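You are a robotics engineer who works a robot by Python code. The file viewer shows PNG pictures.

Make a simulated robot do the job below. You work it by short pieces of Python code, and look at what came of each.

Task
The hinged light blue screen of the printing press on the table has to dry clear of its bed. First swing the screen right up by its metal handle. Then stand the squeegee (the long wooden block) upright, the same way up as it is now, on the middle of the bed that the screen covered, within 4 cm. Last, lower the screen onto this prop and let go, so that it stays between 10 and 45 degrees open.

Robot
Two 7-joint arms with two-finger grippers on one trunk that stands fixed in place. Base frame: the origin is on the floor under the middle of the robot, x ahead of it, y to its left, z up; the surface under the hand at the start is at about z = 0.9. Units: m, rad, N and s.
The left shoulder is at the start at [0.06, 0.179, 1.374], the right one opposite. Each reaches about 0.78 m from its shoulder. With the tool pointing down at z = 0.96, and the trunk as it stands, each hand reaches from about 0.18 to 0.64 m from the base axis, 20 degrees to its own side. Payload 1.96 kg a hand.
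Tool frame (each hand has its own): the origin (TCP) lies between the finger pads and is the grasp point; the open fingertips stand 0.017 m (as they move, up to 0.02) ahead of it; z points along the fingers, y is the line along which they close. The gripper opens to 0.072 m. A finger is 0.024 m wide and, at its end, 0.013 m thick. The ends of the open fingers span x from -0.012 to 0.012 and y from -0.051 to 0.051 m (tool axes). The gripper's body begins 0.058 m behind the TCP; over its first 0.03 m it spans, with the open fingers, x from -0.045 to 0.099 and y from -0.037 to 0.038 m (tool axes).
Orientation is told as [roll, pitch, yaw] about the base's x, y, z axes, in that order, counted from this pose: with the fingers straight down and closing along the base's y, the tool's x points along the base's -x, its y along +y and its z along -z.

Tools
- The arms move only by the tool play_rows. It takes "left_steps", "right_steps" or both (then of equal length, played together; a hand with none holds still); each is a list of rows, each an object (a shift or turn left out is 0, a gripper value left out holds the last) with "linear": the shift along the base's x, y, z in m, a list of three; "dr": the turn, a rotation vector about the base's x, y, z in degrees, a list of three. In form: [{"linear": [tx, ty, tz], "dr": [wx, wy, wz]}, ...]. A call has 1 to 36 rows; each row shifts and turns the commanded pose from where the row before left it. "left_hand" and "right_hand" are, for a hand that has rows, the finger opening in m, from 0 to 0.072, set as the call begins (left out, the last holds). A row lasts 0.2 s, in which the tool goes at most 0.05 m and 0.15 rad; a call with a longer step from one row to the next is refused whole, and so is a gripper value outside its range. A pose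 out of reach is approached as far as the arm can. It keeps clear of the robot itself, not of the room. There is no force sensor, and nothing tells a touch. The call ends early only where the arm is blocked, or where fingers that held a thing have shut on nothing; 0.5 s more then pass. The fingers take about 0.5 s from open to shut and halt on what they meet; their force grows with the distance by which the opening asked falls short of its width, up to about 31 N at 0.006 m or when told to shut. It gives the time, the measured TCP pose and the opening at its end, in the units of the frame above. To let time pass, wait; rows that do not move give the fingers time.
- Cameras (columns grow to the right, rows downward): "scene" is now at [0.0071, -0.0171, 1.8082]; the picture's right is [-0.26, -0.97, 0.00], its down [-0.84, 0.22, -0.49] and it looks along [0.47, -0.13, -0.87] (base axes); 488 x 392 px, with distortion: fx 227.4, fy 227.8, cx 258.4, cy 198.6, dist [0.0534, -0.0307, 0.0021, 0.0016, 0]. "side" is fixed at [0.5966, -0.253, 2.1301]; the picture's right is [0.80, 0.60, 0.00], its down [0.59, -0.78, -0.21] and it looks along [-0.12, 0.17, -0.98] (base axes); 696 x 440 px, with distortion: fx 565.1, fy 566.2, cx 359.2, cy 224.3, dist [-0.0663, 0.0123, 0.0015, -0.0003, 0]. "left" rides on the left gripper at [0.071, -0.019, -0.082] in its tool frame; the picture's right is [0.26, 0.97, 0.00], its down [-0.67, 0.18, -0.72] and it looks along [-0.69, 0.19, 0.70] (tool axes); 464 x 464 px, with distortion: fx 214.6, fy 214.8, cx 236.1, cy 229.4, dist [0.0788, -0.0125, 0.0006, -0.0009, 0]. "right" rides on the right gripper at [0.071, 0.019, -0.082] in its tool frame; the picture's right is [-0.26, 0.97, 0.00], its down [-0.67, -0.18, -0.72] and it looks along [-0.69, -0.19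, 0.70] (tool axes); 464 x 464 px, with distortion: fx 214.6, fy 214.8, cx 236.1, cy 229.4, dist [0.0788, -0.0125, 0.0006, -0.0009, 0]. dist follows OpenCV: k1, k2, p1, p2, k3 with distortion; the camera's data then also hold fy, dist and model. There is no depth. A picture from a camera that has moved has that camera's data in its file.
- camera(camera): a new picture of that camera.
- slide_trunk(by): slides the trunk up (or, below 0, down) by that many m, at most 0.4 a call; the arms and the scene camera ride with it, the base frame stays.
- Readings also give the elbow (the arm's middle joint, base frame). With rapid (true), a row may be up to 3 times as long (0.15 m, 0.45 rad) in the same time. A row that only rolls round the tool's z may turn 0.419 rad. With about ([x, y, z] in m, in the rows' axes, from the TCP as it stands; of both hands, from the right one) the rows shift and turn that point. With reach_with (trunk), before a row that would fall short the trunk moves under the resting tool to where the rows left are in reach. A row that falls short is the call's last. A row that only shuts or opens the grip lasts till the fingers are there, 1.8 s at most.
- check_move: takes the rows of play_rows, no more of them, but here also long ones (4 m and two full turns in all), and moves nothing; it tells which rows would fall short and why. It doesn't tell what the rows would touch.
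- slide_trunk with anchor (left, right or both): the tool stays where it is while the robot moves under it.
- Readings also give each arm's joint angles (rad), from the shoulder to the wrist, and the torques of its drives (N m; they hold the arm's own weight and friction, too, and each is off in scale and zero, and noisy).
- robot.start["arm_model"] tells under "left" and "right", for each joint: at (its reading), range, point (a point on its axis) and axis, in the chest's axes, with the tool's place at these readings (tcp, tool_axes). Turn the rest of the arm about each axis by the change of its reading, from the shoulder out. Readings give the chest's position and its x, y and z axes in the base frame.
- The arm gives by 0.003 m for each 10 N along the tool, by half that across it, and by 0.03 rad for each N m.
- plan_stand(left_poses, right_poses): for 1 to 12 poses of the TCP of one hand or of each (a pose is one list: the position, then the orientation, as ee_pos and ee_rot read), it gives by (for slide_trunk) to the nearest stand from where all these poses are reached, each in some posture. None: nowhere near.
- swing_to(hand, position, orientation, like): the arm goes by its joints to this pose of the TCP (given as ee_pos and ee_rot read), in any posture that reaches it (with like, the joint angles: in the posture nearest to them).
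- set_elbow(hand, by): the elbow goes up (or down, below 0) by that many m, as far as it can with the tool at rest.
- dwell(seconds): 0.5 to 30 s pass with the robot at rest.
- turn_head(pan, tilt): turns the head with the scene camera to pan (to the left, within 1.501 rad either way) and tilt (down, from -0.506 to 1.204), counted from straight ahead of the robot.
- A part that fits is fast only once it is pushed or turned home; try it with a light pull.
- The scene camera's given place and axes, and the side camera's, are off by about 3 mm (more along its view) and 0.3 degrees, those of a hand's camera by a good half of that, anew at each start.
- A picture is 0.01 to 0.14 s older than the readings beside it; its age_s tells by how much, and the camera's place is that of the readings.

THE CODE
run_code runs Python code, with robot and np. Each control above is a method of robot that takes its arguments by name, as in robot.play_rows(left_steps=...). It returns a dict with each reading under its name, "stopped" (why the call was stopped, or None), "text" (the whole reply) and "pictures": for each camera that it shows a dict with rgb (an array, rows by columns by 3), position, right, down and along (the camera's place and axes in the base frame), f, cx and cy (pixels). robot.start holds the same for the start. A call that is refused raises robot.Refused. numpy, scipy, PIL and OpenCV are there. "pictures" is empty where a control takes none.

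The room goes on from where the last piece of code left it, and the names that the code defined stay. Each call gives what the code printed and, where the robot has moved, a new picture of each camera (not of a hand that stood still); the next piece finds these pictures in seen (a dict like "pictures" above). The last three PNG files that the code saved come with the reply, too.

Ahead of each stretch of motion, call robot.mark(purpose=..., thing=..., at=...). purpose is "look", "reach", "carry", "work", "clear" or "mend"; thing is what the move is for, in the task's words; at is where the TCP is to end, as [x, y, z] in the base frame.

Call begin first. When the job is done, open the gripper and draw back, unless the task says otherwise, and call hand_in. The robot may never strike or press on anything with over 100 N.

Request:
begin()

```text
The code runs in /workdir/runs/start0.
time: 0.0
left_ee_pos: [0.4615, 0.0603, 1.5732]
left_ee_rot: [0.001, 0.001, -0.001]
left_opening: 0.072
left_joint angles: [0.115, 0.494, 0.819, 0.747, 2.749, -2.009, -2.677]
left_joint torques: [-0.84, -9.83, 2.7, -5.94, 0.06, 0.08, 0.04]
left_elbow: [0.2128, 0.1703, 1.6042]
right_ee_pos: [0.4058, -0.2291, 1.5812]
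right_ee_rot: [0.001, 0.001, 0.002]
right_opening: 0.0723
right_joint angles: [-0.925, 0.513, -1.735, 1.154, -2.578, -2.009, 2.573]
right_joint torques: [-0.57, -5.46, -5.06, -3.64, 0.01, -0.09, -0.01]
right_elbow: [0.1625, -0.0971, 1.6123]
trunk travel left (down, up): [-0.919, 0.071]
chest position: [0.0029, 0.0005, 1.3731]
chest axes: [[1.0, -0.0002, -0.0018], [0.0002, 1.0, 0.0002], [0.0018, -0.0002, 1.0]]
head pan, tilt: [-0.258, 1.056]
at 0 s; pictures: scene, right, left, side
```

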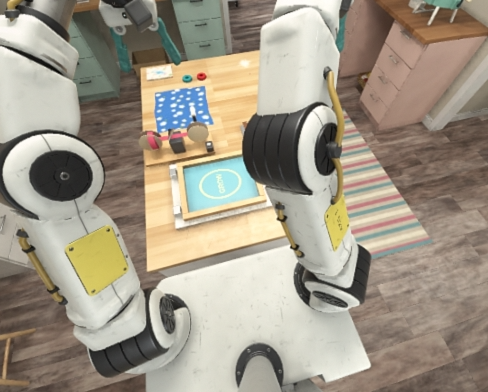

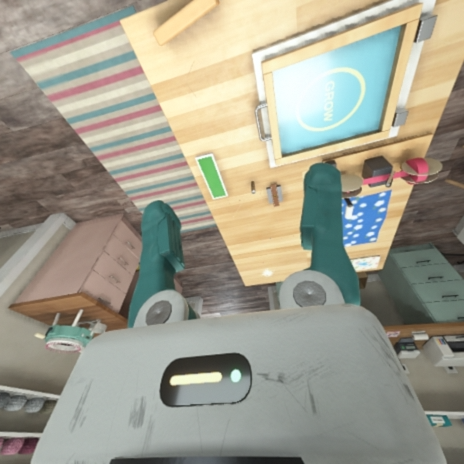

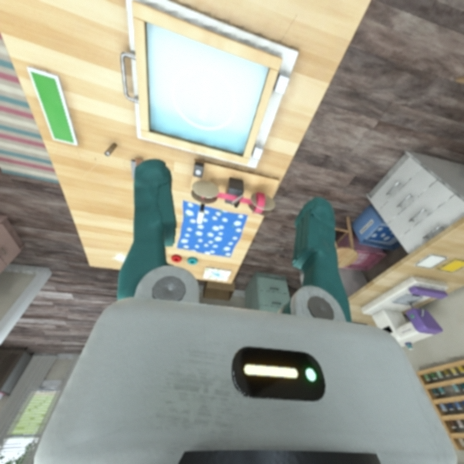

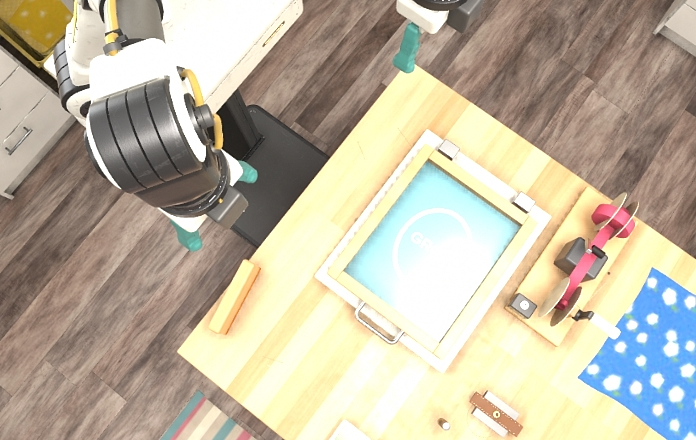

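```python
import cv2, json
from PIL import Image
S=robot.start
print(S.keys())
for k,v in S.items():
    if k not in('pictures','text'): print(k, v)
P=S['pictures']
for k,p in P.items():
    print(k,{a:(b if a!='rgb' else b.shape) for a,b in p.items()})
def crop(p,x0,y0,x1,y1,s,name,grid=True):
    im=p['rgb'][y0:y1,x0:x1]
    im=cv2.resize(im,None,fx=s,fy=s,interpolation=cv2.INTER_CUBIC).copy()
    if grid:
        st=20 if s<6 else 10
        for x in range((x0//st+1)*st,x1,st):
            X=int((x-x0+.5)*s); cv2.line(im,(X,0),(X,8),(255,0,0),1); cv2.putText(im,str(x),(X-12,20),0,0.4,(255,0,0),1)
        for y in range((y0//st+1)*st,y1,st):
            Y=int((y-y0+.5)*s); cv2.line(im,(0,Y),(8,Y),(255,0,0),1); cv2.putText(im,str(y),(10,Y+4),0,0.4,(255,0,0),1)
    Image.fromarray(im).save(name)
crop(P['side'],300,110,570,390,4,'a.png')
crop(P['right'],140,0,464,220,4,'b.png')
crop(P['left'],100,0,320,200,5,'c.png')
```

```text
dict_keys(['stopped', 'text', 'time', 'left_ee_pos', 'left_ee_rot', 'left_opening', 'left_joint angles', 'left_joint torques', 'left_elbow', 'right_ee_pos', 'right_ee_rot', 'right_opening', 'right_joint angles', 'right_joint torques', 'right_elbow', 'trunk travel left (down, up)', 'chest position', 'chest axes', 'head pan, tilt', 'pictures', 'arm_model'])
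stopped None
time 0.0
left_ee_pos [0.4615, 0.0603, 1.5732]
left_ee_rot [0.001, 0.001, -0.001]
left_opening 0.072
left_joint angles [0.115, 0.494, 0.819, 0.747, 2.749, -2.009, -2.677]
left_joint torques [-0.84, -9.83, 2.7, -5.94, 0.06, 0.08, 0.04]
left_elbow [0.2128, 0.1703, 1.6042]
right_ee_pos [0.4058, -0.2291, 1.5812]
right_ee_rot [0.001, 0.001, 0.002]
right_opening 0.0723
right_joint angles [-0.925, 0.513, -1.735, 1.154, -2.578, -2.009, 2.573]
right_joint torques [-0.57, -5.46, -5.06, -3.64, 0.01, -0.09, -0.01]
right_elbow [0.1625, -0.0971, 1.6123]
trunk travel left (down, up) [-0.919, 0.071]
chest position [0.0029, 0.0005, 1.3731]
chest axes [[1.0, -0.0002, -0.0018], [0.0002, 1.0, 0.0002], [0.0018, -0.0002, 1.0]]
head pan, tilt [-0.258, 1.056]
arm_model {'left': {'at': [0.11432, 0.4941, 0.81786, 0.74735, 2.74872, -2.0087, -2.67681], 'range': [[-2.25147, 2.25147], [-0.31416, 2.70526], [-2.56563, 2.56563], [0.03491, 2.56563], [-2.86234, 2.86234], [-2.00713, 0.95993], [-3.00197, 3.00197]], 'point': [[0.0577, 0.1787, -0.0995], [0.0575, 0.1788, 0.0005], [0.0956, 0.1832, 0.0718], [0.2078, 0.1707, 0.2272], [0.2825, 0.1479, 0.2989], [0.4545, 0.0615, 0.3898], [0.4548, 0.0614, 0.3198]], 'axis': [[-0.0018, 0.0002, 1.0], [-0.1142, 0.9935, -0.0004], [-0.4695, -0.0543, -0.8813], [0.5608, 0.7526, -0.3451], [-0.8079, 0.4062, -0.427], [-0.4487, -0.8937, -0.0012], [-0.0034, 0.0004, 1.0]], 'slides': [False, False, False, False, False, False, False], 'tcp': [0.4552, 0.0614, 0.2018], 'tool_axes': [[-1.0, 0.0005, -0.0034], [0.0005, 1.0, -0.0004], [0.0034, -0.0004, -1.0]]}, 'right': {'at': [-0.92537, 0.51295, -1.73398, 1.15436, -2.57715, -2.00957, 2.57192], 'range': [[-2.25147, 2.25147], [-0.31416, 2.70526], [-2.56563, 2.56563], [0.03491, 2.56563], [-2.86234, 2.86234], [-2.00713, 0.95993],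 [-3.00197, 3.00197]], 'point': [[0.0577, -0.1784, -0.0995], [0.0575, -0.1783, 0.0005], [0.0813, -0.1466, 0.0711], [0.1611, -0.0969, 0.2387], [0.2368, -0.1235, 0.3078], [0.399, -0.2273, 0.3987], [0.3991, -0.2273, 0.3287]], 'axis': [[0.0018, -0.0002, -1.0], [-0.7989, 0.6015, -0.0015], [0.2936, 0.3921, 0.8718], [0.6478, 0.589, -0.4831], [0.7616, -0.4876, 0.4268], [-0.5389, -0.8424, -0.0007], [0.0023, -0.0006, -1.0]], 'slides': [False, False, False, False, False, False, False], 'tcp': [0.3994, -0.2274, 0.2107], 'tool_axes': [[-1.0, -0.0006, -0.0023], [-0.0006, 1.0, -0.0006], [0.0023, -0.0006, -1.0]]}}
scene {'position': array([ 0.0071, -0.0171,  1.8082]), 'right': array([-2.550e-01, -9.669e-01,  3.000e-04]), 'down': array([-0.8428,  0.2221, -0.4902]), 'along': array([ 0.4739, -0.1253, -0.8716]), 'f': 227.4, 'cx': 258.4, 'cy': 198.6, 'fy': 227.8, 'dist': array([ 0.0534, -0.0307,  0.0021,  0.0016,  0.    ]), 'model': 'radial', 'age_s': 0.029, 'rgb': (392, 488, 3)}
right {'position': array([ 0.3336, -0.2084,  1.6634]), 'right': array([0.2624, 0.965 , 0.001 ]), 'down': array([ 0.6744, -0.1841,  0.715 ]), 'along': array([ 0.6901, -0.1869, -0.6992]), 'f': 214.6, 'cx': 236.1, 'cy': 229.4, 'fy': 214.8, 'dist': array([ 0.0788, -0.0125,  0.0006, -0.0009,  0.    ]), 'model': 'radial', 'age_s': 0.024, 'rgb': (464, 464, 3)}
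left {'position': array([0.3901, 0.0433, 1.6563]), 'right': array([-2.618e-01,  9.651e-01,  9.000e-04]), 'down': array([0.6752, 0.1825, 0.7147]), 'along': array([ 0.6895,  0.1877, -0.6994]), 'f': 214.6, 'cx': 236.1, 'cy': 229.4, 'fy': 214.8, 'dist': array([ 0.0788, -0.0125,  0.0006, -0.0009,  0.    ]), 'model': 'radial', 'age_s': 0.021, 'rgb': (464, 464, 3)}
side {'position': array([ 0.5966, -0.253 ,  2.1301]), 'right': array([0.7992, 0.601 , 0.    ]), 'down': array([ 0.588 , -0.7819, -0.207 ]), 'along': array([-0.1244,  0.1654, -0.9783]), 'f': 565.1, 'cx': 359.2, 'cy': 224.3, 'fy': 566.2, 'dist': array([-0.0663,  0.0123,  0.0015, -0.0003,  0.    ]), 'model': 'radial', 'age_s': 0.027, 'rgb': (440, 696, 3)}
at 0 s; pictures: a.png, b.png, c.png
```

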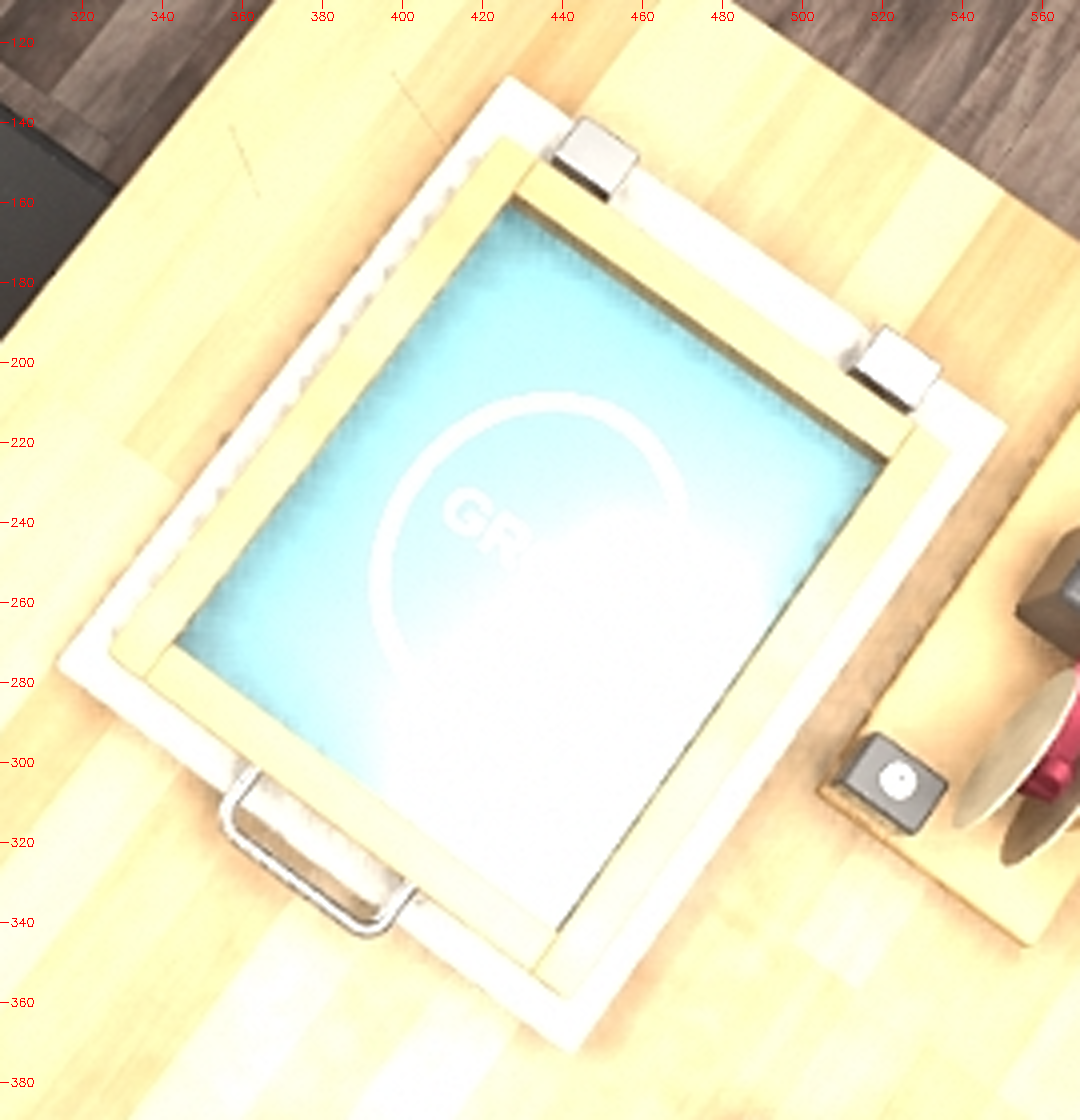

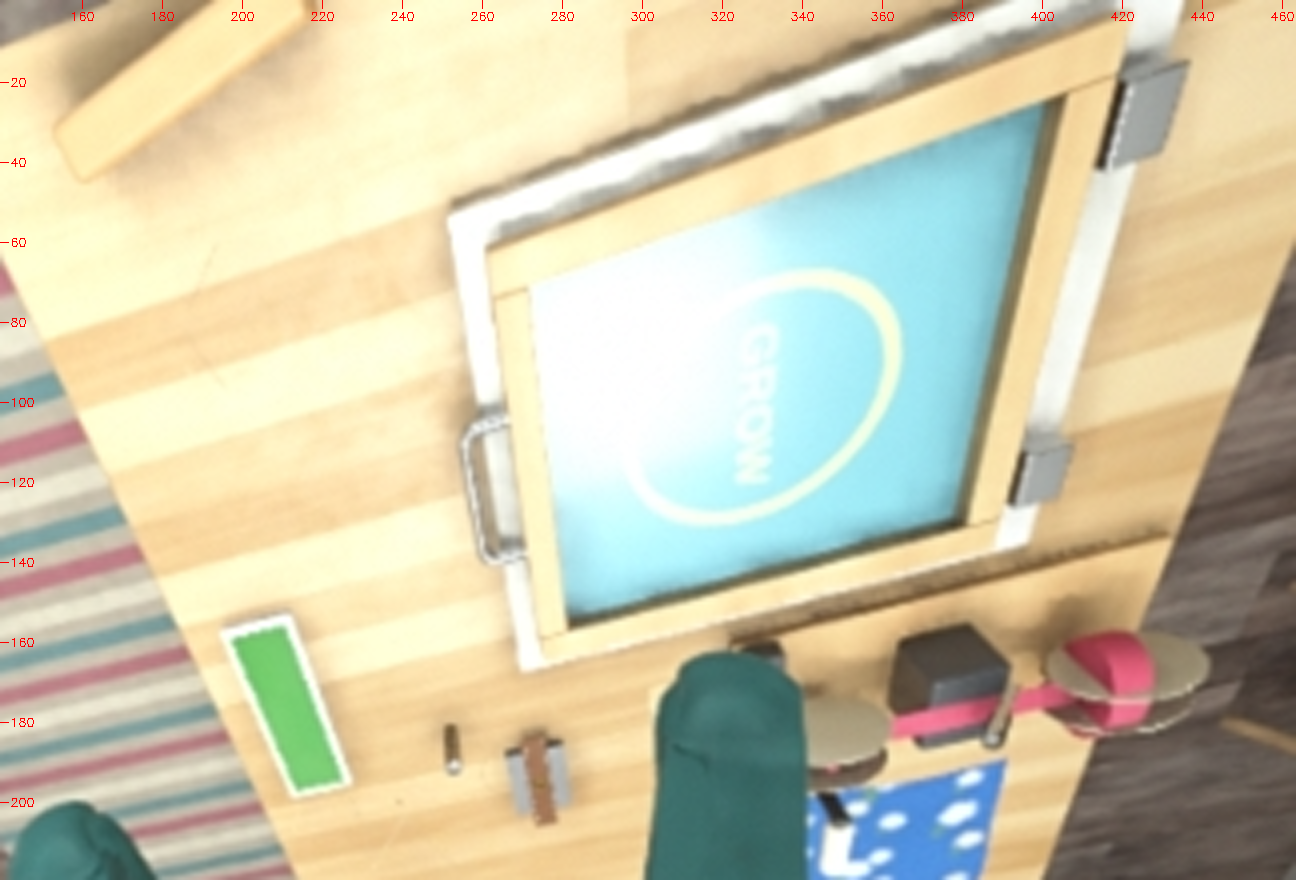

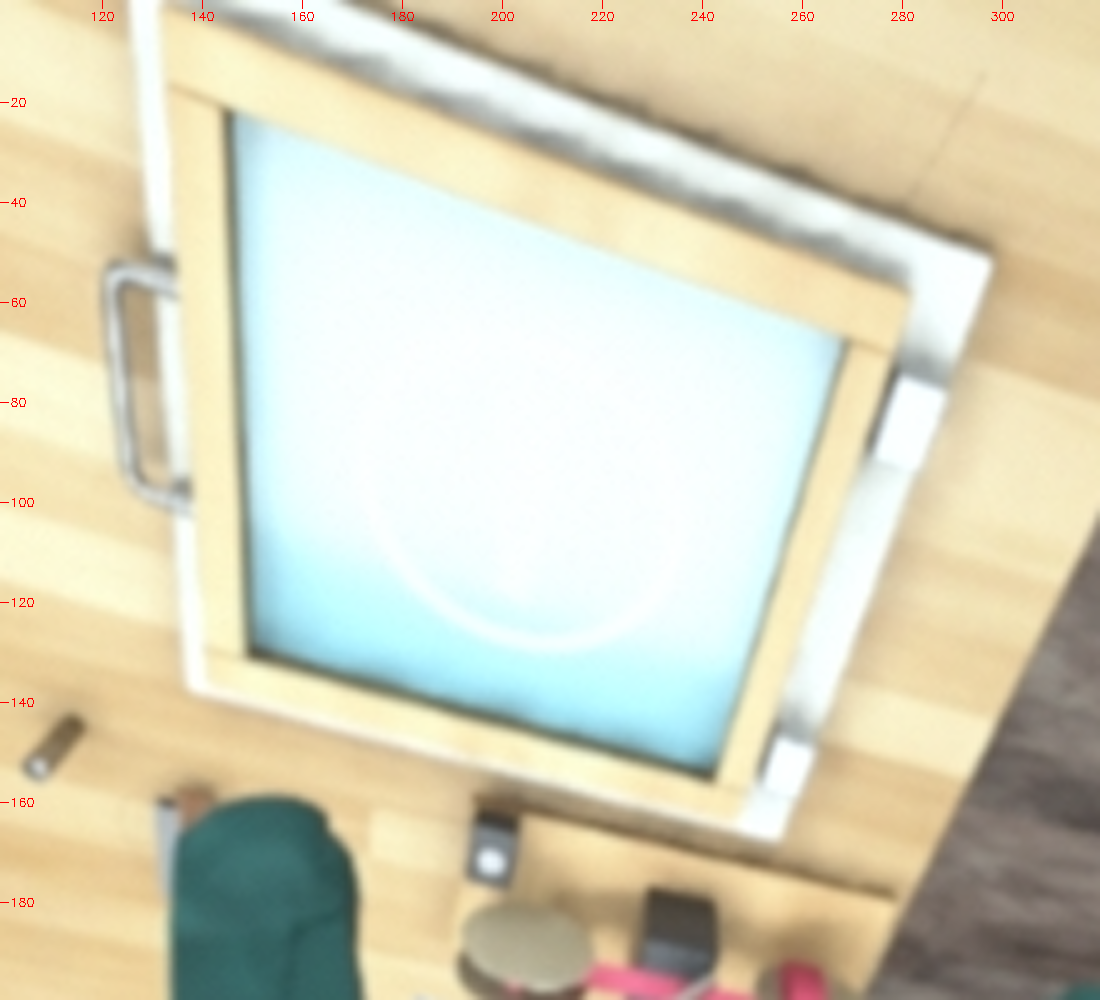

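```python
def Kd(p): return np.array([[p['f'],0,p['cx']],[0,p['fy'],p['cy']],[0,0,1.]]), np.array(p['dist'],float)
def Rc(p):
    R=np.array([p['right'],p['down'],p['along']],float)
    u,_,vt=np.linalg.svd(R); return u@vt
def ray(p,uv):
    K,d=Kd(p)
    n=cv2.undistortPointsIter(np.array([[uv]],float),K,d,None,None,(3,100,1e-9))[0,0]
    v=Rc(p).T@np.array([n[0],n[1],1]); return np.array(p['position'],float), v/np.linalg.norm(v)
def proj(p,X):
    K,d=Kd(p); X=np.atleast_2d(X).astype(float)
    Y=(X-p['position'])@Rc(p).T
    return cv2.projectPoints(Y,np.zeros(3),np.zeros(3),K,d)[0][:,0]
def onz(p,uv,z):
    o,v=ray(p,uv); return o+v*(z-o[2])/v[2]
def tri(obs):
    A=np.zeros((3,3));b=np.zeros(3)
    for p,uv in obs:
        o,v=ray(p,uv);M=np.eye(3)-np.outer(v,v);A+=M;b+=M@o
    X=np.linalg.solve(A,b)
    return X.round(4),[np.round(proj(p,X)[0]-uv,1).tolist() for p,uv in obs]
def cv(x0,y0,s): return lambda X,Y:(x0+X/s-.5,y0+Y/s-.5)
a=cv(300,110,4);b=cv(140,0,4);c=cv(100,0,5)
sd,rt,lf,sc=P['side'],P['right'],P['left'],P['scene']
pts={
'bed near-handle':[(sd,a(57,662)),(rt,b(449,214))],
'bed far-handle':[(sd,a(571,1052)),(rt,b(523,671)),(lf,c(190,690))],
'bed far-hinge':[(sd,a(1006,427)),(rt,b(1028,542)),(lf,c(779,839))],
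'bed near-hinge':[(sd,a(510,75)),(lf,c(993,262))],
'in near-handle':[(sd,a(174,645)),(rt,b(528,288)),(lf,c(224,106))],
'in far-handle':[(sd,a(558,934)),(rt,b(567,631)),(lf,c(246,659))],
'in far-hinge':[(sd,a(889,459)),(rt,b(968,525)),(lf,c(715,783))],
'in near-hinge':[(sd,a(515,193)),(rt,b(1066,94)),(lf,c(849,340))],
'handle near':[(sd,a(228,822)),(rt,b(468,436)),(lf,c(114,275))],
'handle far':[(sd,a(372,931)),(rt,b(491,556)),(lf,c(134,487))],
'hingeblock1 a':[(sd,a(584,117)),(rt,b(1188,62)),(lf,c(945,390))],
'hingeblock1 b':[(sd,a(640,156)),(rt,b(1161,153)),(lf,c(916,470))],
'hingeblock2 a':[(sd,a(888,326)),(rt,b(1073,441)),(lf,c(813,745))],
'hingeblock2 b':[(sd,a(942,366)),(rt,b(1056,497)),(lf,c(796,793))],
}
for k,o in pts.items(): print(k,*tri(o))
crop(sd,190,245,280,350,10,'a.png')
crop(rt,140,0,240,60,10,'b.png')
crop(sc,130,110,300,260,7,'c.png')
```

```text
bed near-handle [ 0.4347 -0.1953  0.9429] [[0.6, -0.6], [-0.7, 0.2]]
bed far-handle [ 0.7724 -0.1934  0.9253] [[1.9, -0.3], [-0.0, -0.0], [-0.9, -1.0]]
bed far-hinge [0.7708 0.2199 0.9269] [[0.6, -0.2], [0.3, -0.3], [-0.4, -0.1]]
bed near-hinge [0.4363 0.2168 0.9415] [[1.1, -0.4], [-0.5, -1.1]]
in near-handle [ 0.4822 -0.1507  0.9484] [[1.9, -0.1], [-0.1, -0.8], [-1.3, -1.3]]
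in far-handle [ 0.7292 -0.1509  0.9508] [[1.8, -0.2], [0.1, -0.2], [-1.0, -1.1]]
in far-hinge [0.7258 0.1559 0.9569] [[1.0, -0.3], [0.2, -0.2], [-0.5, -0.5]]
in near-hinge [0.4812 0.1551 0.9582] [[1.2, 0.2], [1.0, -1.2], [-0.8, -0.7]]
handle near [ 0.5591 -0.2066  0.9443] [[1.7, -0.4], [-0.4, 0.0], [-0.8, -1.3]]
handle far [ 0.6511 -0.2061  0.9469] [[1.6, -0.8], [-0.6, 0.6], [-0.5, -1.4]]
hingeblock1 a [0.4863 0.2108 0.9647] [[0.9, 0.2], [0.9, -0.7], [-0.5, -0.7]]
hingeblock1 b [0.5233 0.2109 0.9647] [[0.8, 0.1], [1.0, -1.1], [-0.7, -0.2]]
hingeblock2 a [0.684 0.214 0.957] [[-0.1, 0.5], [0.4, 0.0], [0.1, -0.2]]
hingeblock2 b [0.72   0.2131 0.9584] [[0.1, 0.4], [0.7, -0.8], [-0.4, 0.3]]
at 0 s; pictures: a.png, b.png, c.png
```

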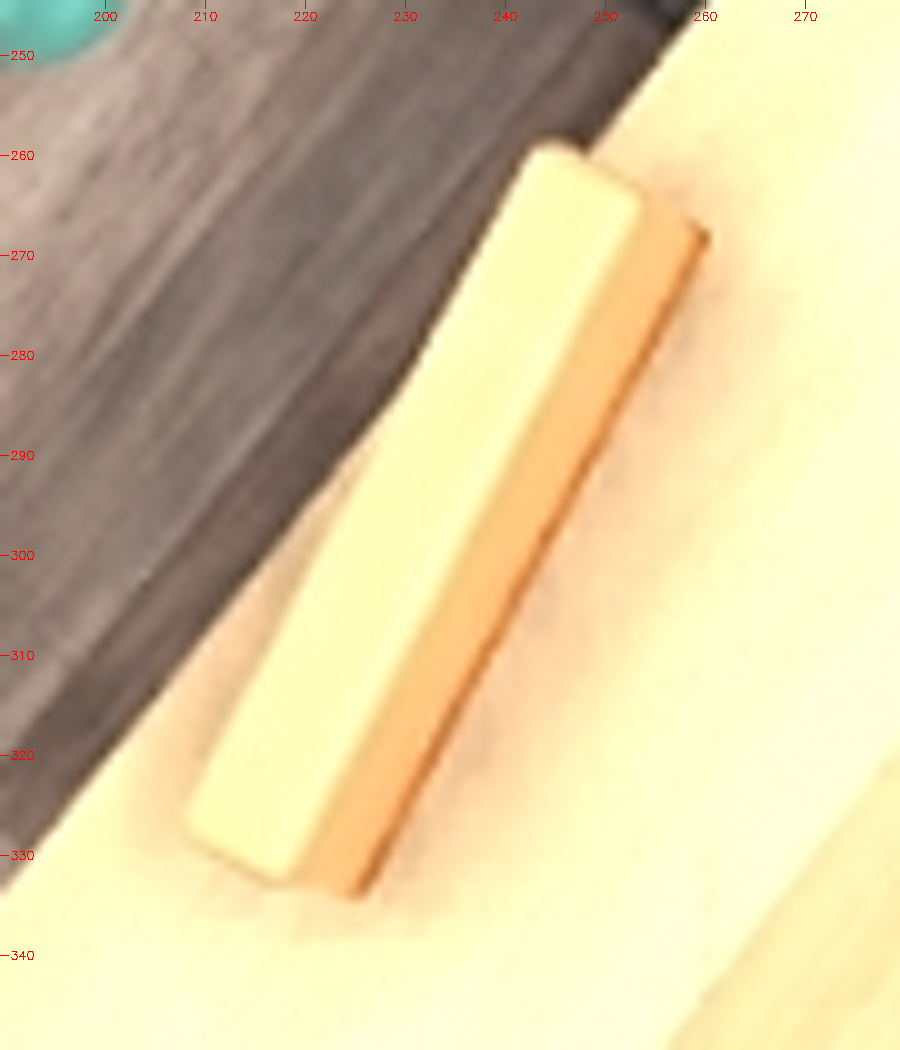

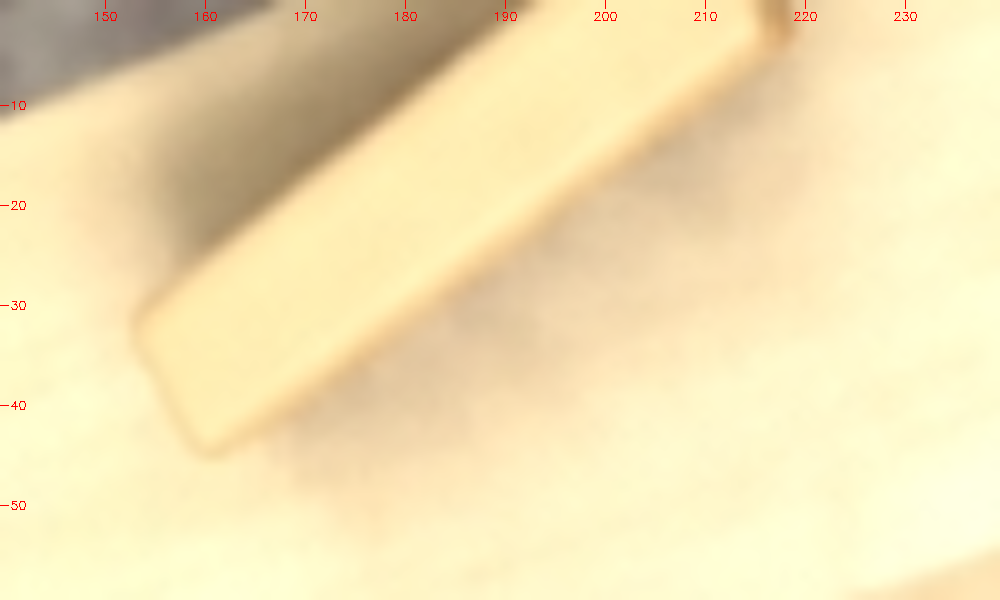

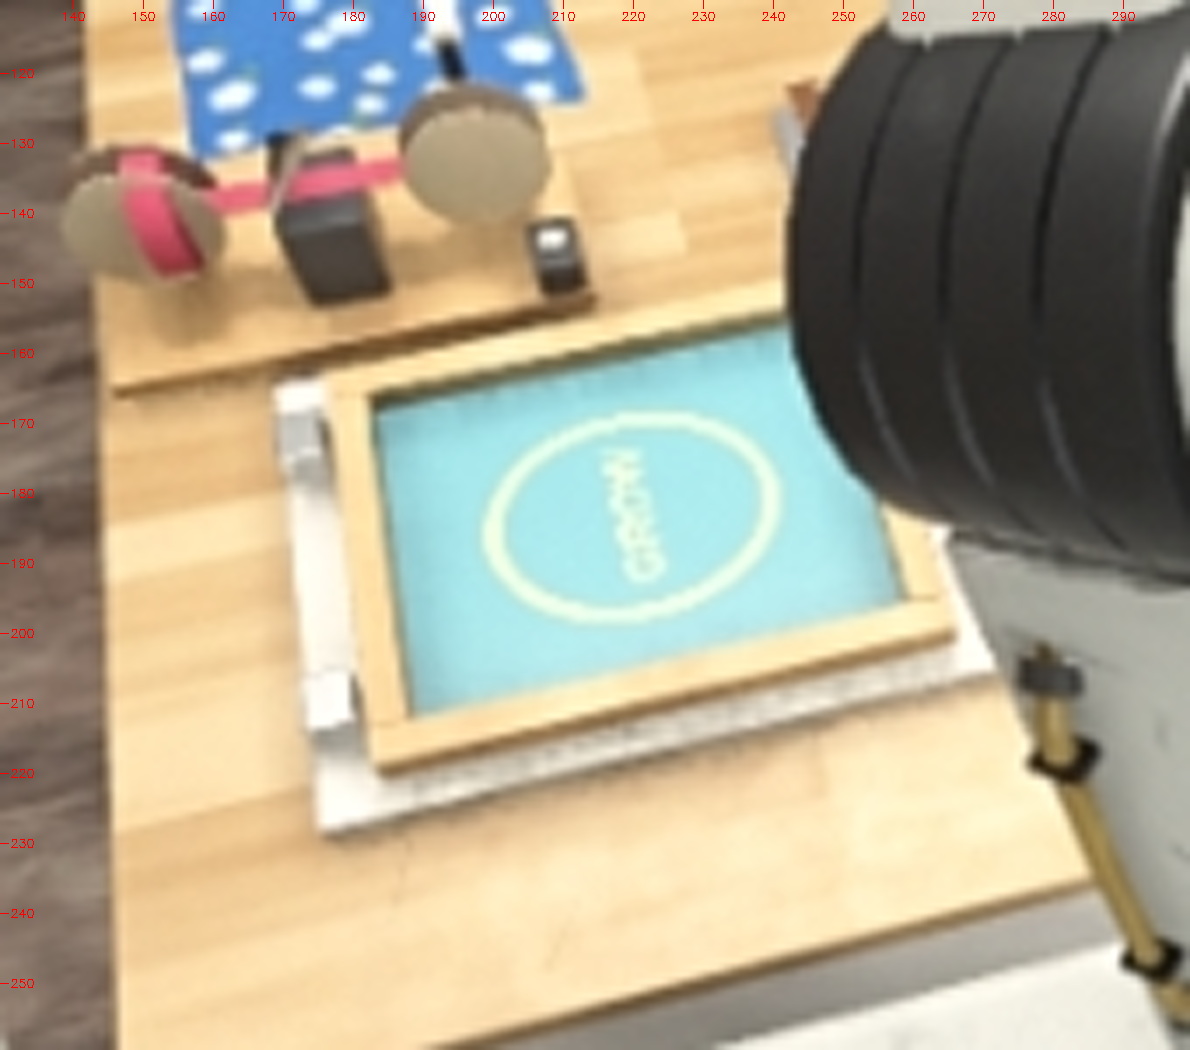

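```python
a2=cv(190,245,10);b2=cv(140,0,10);c2=cv(130,110,7)
print('sq top right-near',*tri([(sd,a2(182,828)),(rt,b2(128,322))]))
print('sq top right-far',*tri([(sd,a2(292,892)),(rt,b2(207,466))]))
print('sq top left-far',*tri([(sd,a2(650,195)),(rt,b2(775,45))]))
for z in (0.9,0.91,0.92):
    print(z,onz(sd,a2(361,899),z),onz(sd,a2(711,235),z))
for z in (0.98,1.0,1.02):
    print(z,[onz(sd,a2(*q),z).round(4) for q in [(182,828),(292,892),(650,195),(540,132)]])
pts['bed far-hinge'].append((sc,c2(274,384)))
pts['bed near-hinge'].append((sc,c2(320,832)))
pts['in far-hinge'].append((sc,c2(368,393)))
pts['in near-hinge'].append((sc,c2(409,719)))
pts['in near-handle'].append((sc,c2(908,600)))
for k,o in pts.items(): print(k,*tri(o))
print('table corner', onz(sd,(178,351),0.91),onz(sd,(413,63),0.91))
crop(sd,345,290,415,355,14,'a.png')
crop(rt,380,0,450,145,8,'b.png')
crop(sc,160,155,200,235,14,'c.png')
```

```text
sq top right-near [ 0.3358 -0.4081  0.9821] [[1.6, -0.5], [-1.5, -0.6]]
sq top right-far [ 0.3614 -0.4043  0.9805] [[1.7, -0.6], [-1.6, -0.5]]
sq top left-far [ 0.3343 -0.2514  1.0019] [[1.2, -0.9], [-1.4, 0.0]]
0.9 [ 0.35573114 -0.4102003   0.9       ] [ 0.32604993 -0.25310558  0.9       ]
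0.91 [ 0.35768926 -0.40892235  0.91      ] [ 0.32824934 -0.25310472  0.91      ]
0.92 [ 0.35964738 -0.4076444   0.92      ] [ 0.33044876 -0.25310386  0.92      ]
0.98 [array([ 0.3335, -0.4111,  0.98  ]), array([ 0.3594, -0.4074,  0.98  ]), array([ 0.3284, -0.2543,  0.98  ]), array([ 0.302 , -0.2578,  0.98  ])]
1.0 [array([ 0.3381, -0.4084,  1.    ]), array([ 0.3635, -0.4047,  1.    ]), array([ 0.3331, -0.2542,  1.    ]), array([ 0.3071, -0.2577,  1.    ])]
1.02 [array([ 0.3427, -0.4056,  1.02  ]), array([ 0.3676, -0.402 ,  1.02  ]), array([ 0.3377, -0.2542,  1.02  ]), array([ 0.3122, -0.2577,  1.02  ])]
bed near-handle [ 0.4347 -0.1953  0.9429] [[0.6, -0.6], [-0.7, 0.2]]
bed far-handle [ 0.7724 -0.1934  0.9253] [[1.9, -0.3], [-0.0, -0.0], [-0.9, -1.0]]
bed far-hinge [0.77   0.2198 0.9321] [[1.1, -0.9], [1.1, 0.1], [-0.3, 0.4], [1.3, 0.7]]
bed near-hinge [0.4358 0.2203 0.9326] [[1.4, -0.2], [0.2, -1.5], [0.3, -0.2]]
in near-handle [ 0.4825 -0.1496  0.9561] [[2.3, -0.9], [0.6, -0.2], [-1.7, -0.7], [0.7, 0.5]]
in far-handle [ 0.7292 -0.1509  0.9508] [[1.8, -0.2], [0.1, -0.2], [-1.0, -1.1]]
in far-hinge [0.7254 0.156  0.9598] [[1.2, -0.7], [0.7, 0.1], [-0.5, -0.2], [0.6, 0.3]]
in near-hinge [0.4814 0.1564 0.9569] [[1.5, -0.0], [1.3, -1.4], [-0.4, -0.5], [0.7, 0.0]]
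handle near [ 0.5591 -0.2066  0.9443] [[1.7, -0.4], [-0.4, 0.0], [-0.8, -1.3]]
handle far [ 0.6511 -0.2061  0.9469] [[1.6, -0.8], [-0.6, 0.6], [-0.5, -1.4]]
hingeblock1 a [0.4863 0.2108 0.9647] [[0.9, 0.2], [0.9, -0.7], [-0.5, -0.7]]
hingeblock1 b [0.5233 0.2109 0.9647] [[0.8, 0.1], [1.0, -1.1], [-0.7, -0.2]]
hingeblock2 a [0.684 0.214 0.957] [[-0.1, 0.5], [0.4, 0.0], [0.1, -0.2]]
hingeblock2 b [0.72   0.2131 0.9584] [[0.1, 0.4], [0.7, -0.8], [-0.4, 0.3]]
table corner [ 0.2986033  -0.49754457  0.91      ] [0.30911197 0.34111387 0.91      ]
at 0 s; pictures: a.png, b.png, c.png
```

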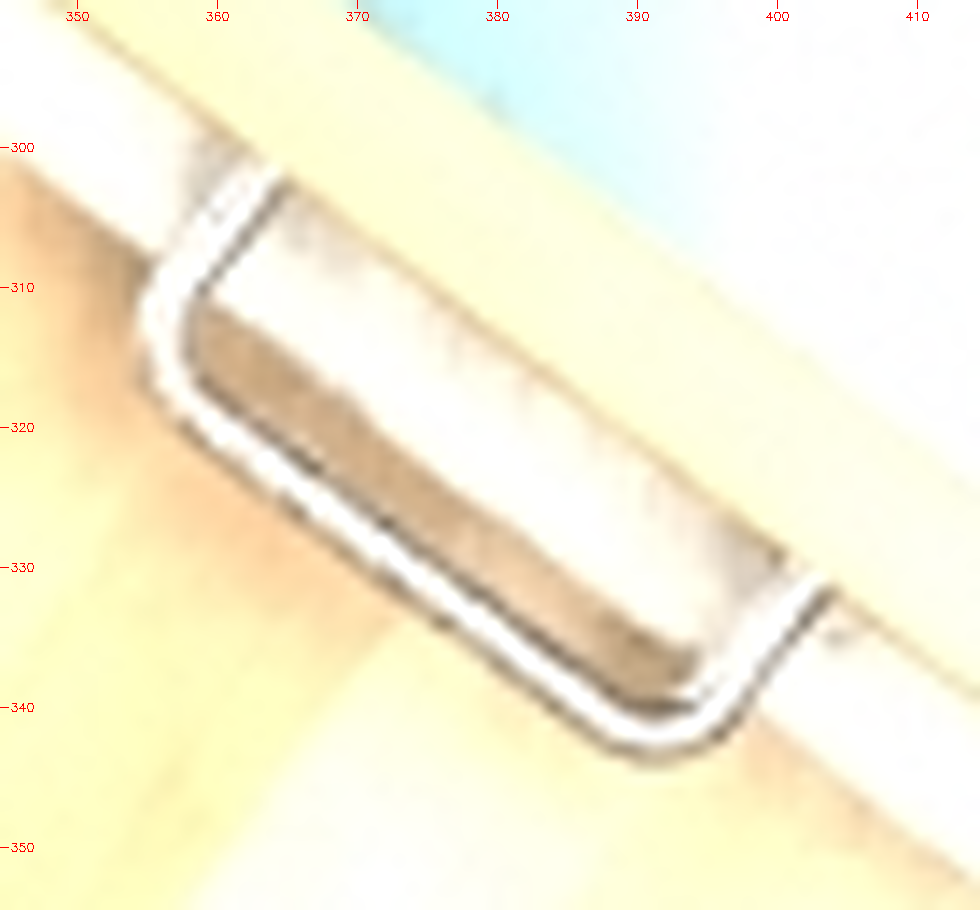

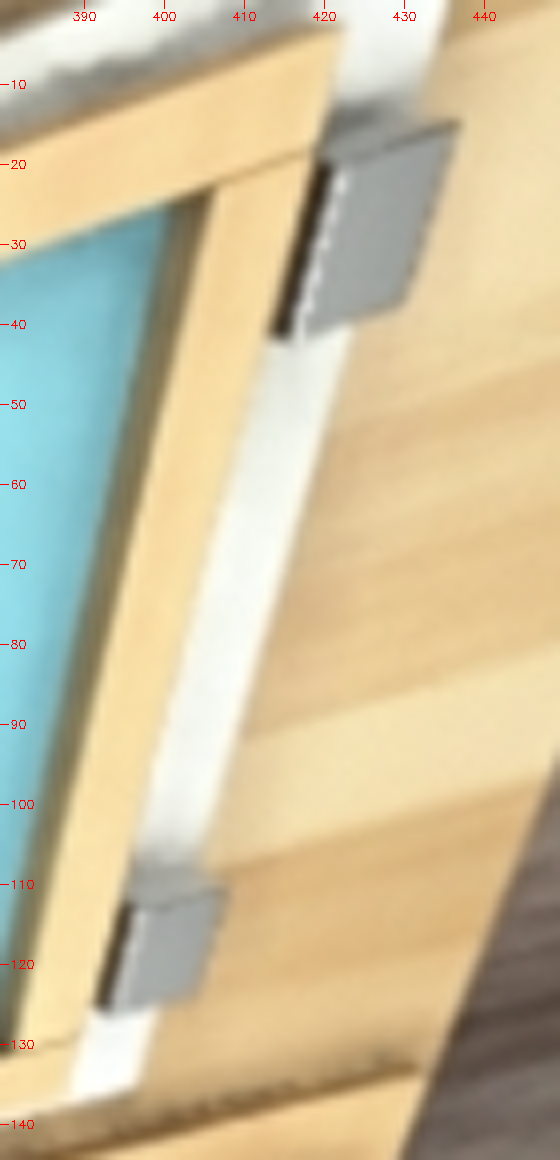

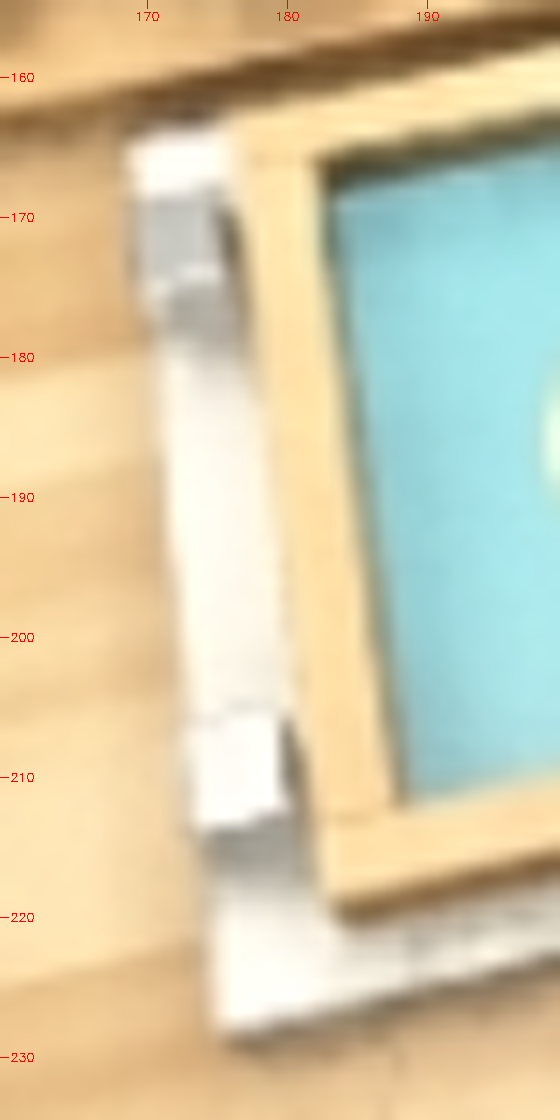

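```python
from scipy.optimize import least_squares
from scipy.spatial.transform import Rotation as Ro, Slerp
def adj(p,e):
    q=dict(p);R=Rc(p);R2=Ro.from_rotvec(e[3:]).as_matrix()@R
    q['position']=np.array(p['position'])+R.T@e[:3];q['right'],q['down'],q['along']=R2;return q
for k in P: P[k]['name']=k
names=['side','scene','left','right']
par0=dict(cx=.604,cy=.003,yaw=0,bw=.168,b0=-.197,b1=.217,bz=.93,iw=.122,il=.153,fz=.956,hx=.046,hy=-.21,hz=.946,k0=.118,k1=.081,ky=.209,kz=.96,fw=.024,
          sx=.335,sy=-.33,syaw=.19,sl=.077,st=.0135,sz=.99,tz=.915)
def model(m):
    R=Ro.from_rotvec([0,0,m['yaw']]).as_matrix()
    f=lambda x,y,z:R@np.array([x,y,z])+[m['cx'],m['cy'],0]
    R2=Ro.from_rotvec([0,0,m['syaw']]).as_matrix()
    g=lambda x,y,z:R2@np.array([x,y,z])+[m['sx'],m['sy'],0]
    return {'bed near-handle':f(-m['bw'],m['b0'],m['bz']),'bed far-handle':f(m['bw'],m['b0'],m['bz']),
    'bed far-hinge':f(m['bw'],m['b1'],m['bz']),'bed near-hinge':f(-m['bw'],m['b1'],m['bz']),
    'in near-handle':f(-m['iw'],-m['il'],m['fz']),'in far-handle':f(m['iw'],-m['il'],m['fz']),
    'in far-hinge':f(m['iw'],m['il'],m['fz']),'in near-hinge':f(-m['iw'],m['il'],m['fz']),
    'j near-handle':f(-m['iw'],-m['il']-m['fw'],m['fz']),'j far-handle':f(m['iw'],-m['il']-m['fw'],m['fz']),
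    'j far-hinge':f(m['iw'],m['il']+m['fw'],m['fz']),'j near-hinge':f(-m['iw'],m['il']+m['fw'],m['fz']),
    'handle near':f(-m['hx'],m['hy'],m['hz']),'handle far':f(m['hx'],m['hy'],m['hz']),
    'hingeblock1 a':f(-m['k0'],m['ky'],m['kz']),'hingeblock1 b':f(-m['k1'],m['ky'],m['kz']),
    'hingeblock2 a':f(m['k1'],m['ky'],m['kz']),'hingeblock2 b':f(m['k0'],m['ky'],m['kz']),
    's1':g(-m['st'],-m['sl'],m['sz']),'s2':g(m['st'],-m['sl'],m['sz']),'s3':g(m['st'],m['sl'],m['sz']),'s4':g(-m['st'],m['sl'],m['sz']),
    's2b':g(m['st'],-m['sl'],m['tz']),'s3b':g(m['st'],m['sl'],m['tz'])}
pts.update({'j near-handle':[(sd,a(146,680)),(rt,b(493,298)),(lf,c(167,84))],
'j far-handle':[(sd,a(531,972)),(rt,b(539,638)),(lf,c(204,650))],
'j far-hinge':[(sd,a(914,424)),(rt,b(998,518)),(lf,c(745,790))],
'j near-hinge':[(sd,a(540,159)),(rt,b(1117,75)),(lf,c(892,356))],
's1':[(sd,a2(182,828)),(rt,b2(128,322))],'s2':[(sd,a2(292,892)),(rt,b2(207,466))],
's3':[(sd,a2(652,193)),(rt,b2(785,50))],'s4':[(sd,a2(540,132))],'s2b':[(sd,a2(361,899))],'s3b':[(sd,a2(711,235))]})
keys=list(par0)
def res(x):
    E={n:x[6*i:6*i+6] for i,n in enumerate(names)}
    M=model(dict(zip(keys,x[24:])));r=[]
    for k,o in pts.items():
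        for p,uv in o: r+=list((proj(adj(p,E[p['name']]),M[k])[0]-uv)/0.4)
    for n in names:
        s=1 if n in('side','scene') else .6
        r+=list(E[n]/(s*np.array([.003,.003,.005,.005,.005,.005])))
    return np.array(r)
sol=least_squares(res,np.r_[np.zeros(24),list(par0.values())])
sig=np.sqrt(np.diag(np.linalg.inv(sol.jac.T@sol.jac)))
print(np.sqrt(np.mean(sol.fun**2)))
E={n:sol.x[6*i:6*i+6] for i,n in enumerate(names)}
for n in names: print(n,E[n].round(4))
m=dict(zip(keys,sol.x[24:]))
for k,s in zip(keys,sig[24:]): print(k,round(m[k],4),round(s,4))
```

```text
0.7625695412610537
side [ 0.0013 -0.0004  0.0018  0.0028 -0.0053 -0.0005]
scene [-0.      0.0013  0.0001  0.0065 -0.0015 -0.0017]
left [-0.0005  0.0006 -0.0004  0.0002 -0.0015 -0.0035]
right [-0.0002 -0.0003 -0.0004  0.001  -0.0008  0.0031]
cx 0.6102 0.0029
cy 0.0062 0.002
yaw -0.0 0.002
bw 0.1706 0.0013
b0 -0.1997 0.0016
b1 0.2219 0.0018
bz 0.9106 0.0067
iw 0.1252 0.001
il 0.1562 0.0012
fz 0.9391 0.0063
hx 0.0469 0.0005
hy -0.2128 0.0017
hz 0.9337 0.0065
k0 0.1194 0.001
k1 0.0814 0.0007
ky 0.2155 0.0017
kz 0.9411 0.0064
fw 0.024 0.0004
sx 0.3368 0.002
sy -0.3304 0.0025
syaw 0.1865 0.0039
sl 0.0789 0.0007
st 0.0135 0.0003
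sz 0.9704 0.0068
tz 0.906 0.0081
at 0 s; pictures: none, as the robot has not moved
```

```python
AM=S['arm_model']
def fk(h,q,allp=False):
    A=AM[h];R=np.eye(3);t=np.zeros(3);ps=[];ax=[]
    for i in range(7):
        p=np.array(A['point'][i]);w=np.array(A['axis'][i]);w=w/np.linalg.norm(w)
        ps.append(R@p+t);ax.append(R@w)
        Ri=Ro.from_rotvec(w*(q[i]-A['at'][i])).as_matrix()
        t=t+R@(p-Ri@p);R=R@Ri
    x=R@np.array(A['tcp'])+t;T=R@np.array(A['tool_axes']).T
    return (x,T,np.array(ps),np.array(ax)) if allp else (x,T)
for q4 in (0.035,0.2,0.3,0.4,0.5,0.6,0.75,1.0):
    q=np.array(AM['left']['at']);q[3]=q4;_,_,ps,_=fk('left',q,True);print(q4,np.linalg.norm(ps[5]-ps[1]).round(4))
R0=np.diag([-1.,1,-1])
def rx(d):return Ro.from_euler('x',d,degrees=True).as_matrix()
def ry(d):return Ro.from_euler('y',d,degrees=True).as_matrix()
def rz(d):return Ro.from_euler('z',d,degrees=True).as_matrix()
def toR(rpy):return Ro.from_euler('xyz',rpy).as_matrix()@R0
def toE(R):return Ro.from_matrix(R@R0.T).as_euler('xyz')
print('platform',[onz(sc,u,1.22).round(3) for u in[(160,278),(290,247),(370,365)]])
H=np.array([0.6,0.19,0.93])
def arc(G,RG,th,H=H): return H+rx(-th)@(G-H), rx(-th)@RG
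G=np.array([0.602,-0.207,0.936])
for t,r in((30,0),(35,0),(40,0),(30,10),(35,10),(40,10)):
    RG=rx(-r)@ry(-t)@rz(180)@R0
    poses=[list(arc(G,RG,th)[0])+list(toE(arc(G,RG,th)[1])) for th in(0,20,40,60,80,100,115)]
    print(t,r,robot.plan_stand(left_poses=poses)['text'])
for r in(0,15,25):
    print(r,robot.plan_stand(right_poses=[[0.61,0.0,0.965]+list(toE(rx(r)@rz(90)@R0))])['text'])
```

```text
0.035 0.5841
0.2 0.587
0.3 0.5868
0.4 0.5852
0.5 0.5821
0.6 0.5776
0.75 0.5681
1.0 0.5452
platform [array([0.173, 0.189, 1.22 ]), array([ 0.164, -0.145,  1.22 ]), array([-0.111, -0.224,  1.22 ])]
30 0 by: None
35 0 by: None
40 0 by: None
30 10 by: None
35 10 by: None
40 10 by: -0.3
0 by: None
15 by: None
25 by: None
at 0 s; pictures: scene, side
```

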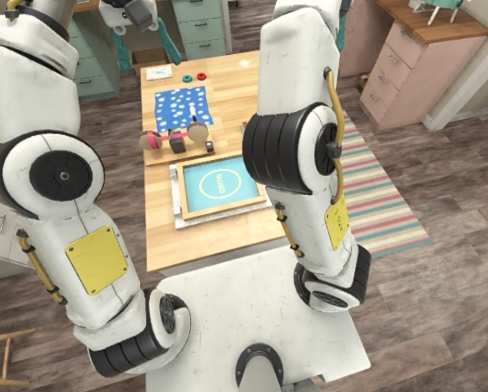

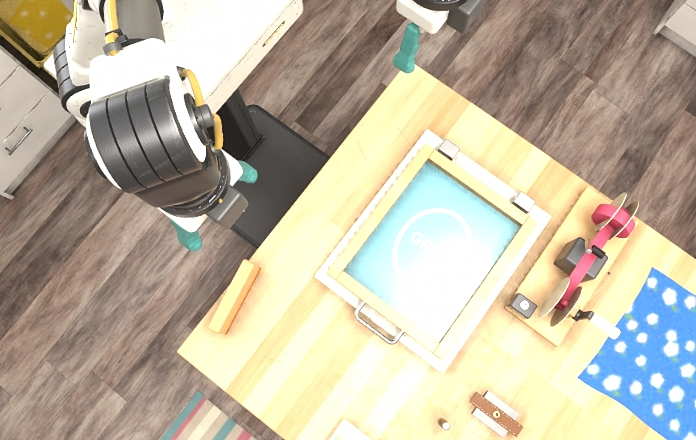

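```python
CH0=np.array(S['chest position']);CA=np.array(S['chest axes']).T
def ik(h,x,R,q0,dz=0,w=1e-3,mar=0.02):
    lo,hi=np.array(AM[h]['range']).T
    xl=CA.T@(np.array(x)-CH0-[0,0,dz]);Rl=CA.T@R
    q0=np.clip(q0,lo+mar+1e-4,hi-mar-1e-4)
    def f(q):
        p,T=fk(h,q);return np.r_[p-xl,0.2*Ro.from_matrix(T@Rl.T).as_rotvec(),w*(q-q0)]
    s=least_squares(f,q0,bounds=(lo+mar,hi-mar),max_nfev=60)
    return s.x,np.linalg.norm(s.fun[:6])
def pose(r,h):return np.array(r[h+'_ee_pos']),toR(r[h+'_ee_rot'])
def rows_from(path,start):
    out=[];p,R=start
    for p2,R2 in path:
        out.append({'linear':[float(v) for v in np.array(p2)-p],'dr':[float(v) for v in Ro.from_matrix(R2@R.T).as_rotvec(degrees=True)]});p,R=np.array(p2),R2
    return out
for h in('left','right'):
    print(h,CA@fk(h,S[h+'_joint angles'])[0]+CH0,S[h+'_ee_pos'])
up=np.array([0,0,0.25])
for t,r in((35,5),(40,5),(40,10)):
  for sg in(1,-1):
    RG=rx(-r)@ry(-t)@rz(180)@R0
    path=[(np.array([0.5,-0.03,1.2])+up,ry(-t/2)@rz(sg*90)@R0),(G+up+[-.02,0,0.06],RG),(G+up,RG)]+[(arc(G,RG,th)[0]+up,arc(G,RG,th)[1]) for th in range(10,121,10)]
    r_=robot.check_move(left_steps=rows_from(path,pose(S,'left')))
    print(t,r,sg,r_['text'])
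print(r_.keys())
```

```text
left [0.45835334 0.06175295 1.57430523] [0.4615, 0.0603, 1.5732]
right [ 0.40253502 -0.22752598  1.58326004] [0.4058, -0.2291, 1.5812]
35 5 1 every row is in reach
35 5 -1 left hand would fall short: row 1, 2, 3, 4, 5, 6, 7, 8, 9, 10, 11, 12, 13, 14, 15 (row 1: joint 6, 7 at its end (1 is at the shoulder); short by 0.078 m and 0.785 rad; another posture of the arm reaches the last pose; with reach_with the robot looks for a place from which the rows are in reach)
40 5 1 every row is in reach
40 5 -1 left hand would fall short: row 1, 2, 3, 4, 5, 6, 7, 8, 9, 10, 11, 12, 13, 14, 15 (row 1: joint 6, 7 at its end (1 is at the shoulder); short by 0.076 m and 0.785 rad; another posture of the arm reaches the last pose; with reach_with the robot looks for a place from which the rows are in reach)
40 10 1 every row is in reach
40 10 -1 left hand would fall short: row 1, 2, 3, 4, 5, 6, 7, 8, 9, 10, 11, 12, 13, 14, 15 (row 1: joint 6, 7 at its end (1 is at the shoulder); short by 0.076 m and 0.785 rad; another posture of the arm reaches the last pose; with reach_with the robot looks for a place from which the rows are in reach)
dict_keys(['stopped', 'text', 'left hand would fall short', 'pictures'])
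at 0 s; pictures: scene, side
```

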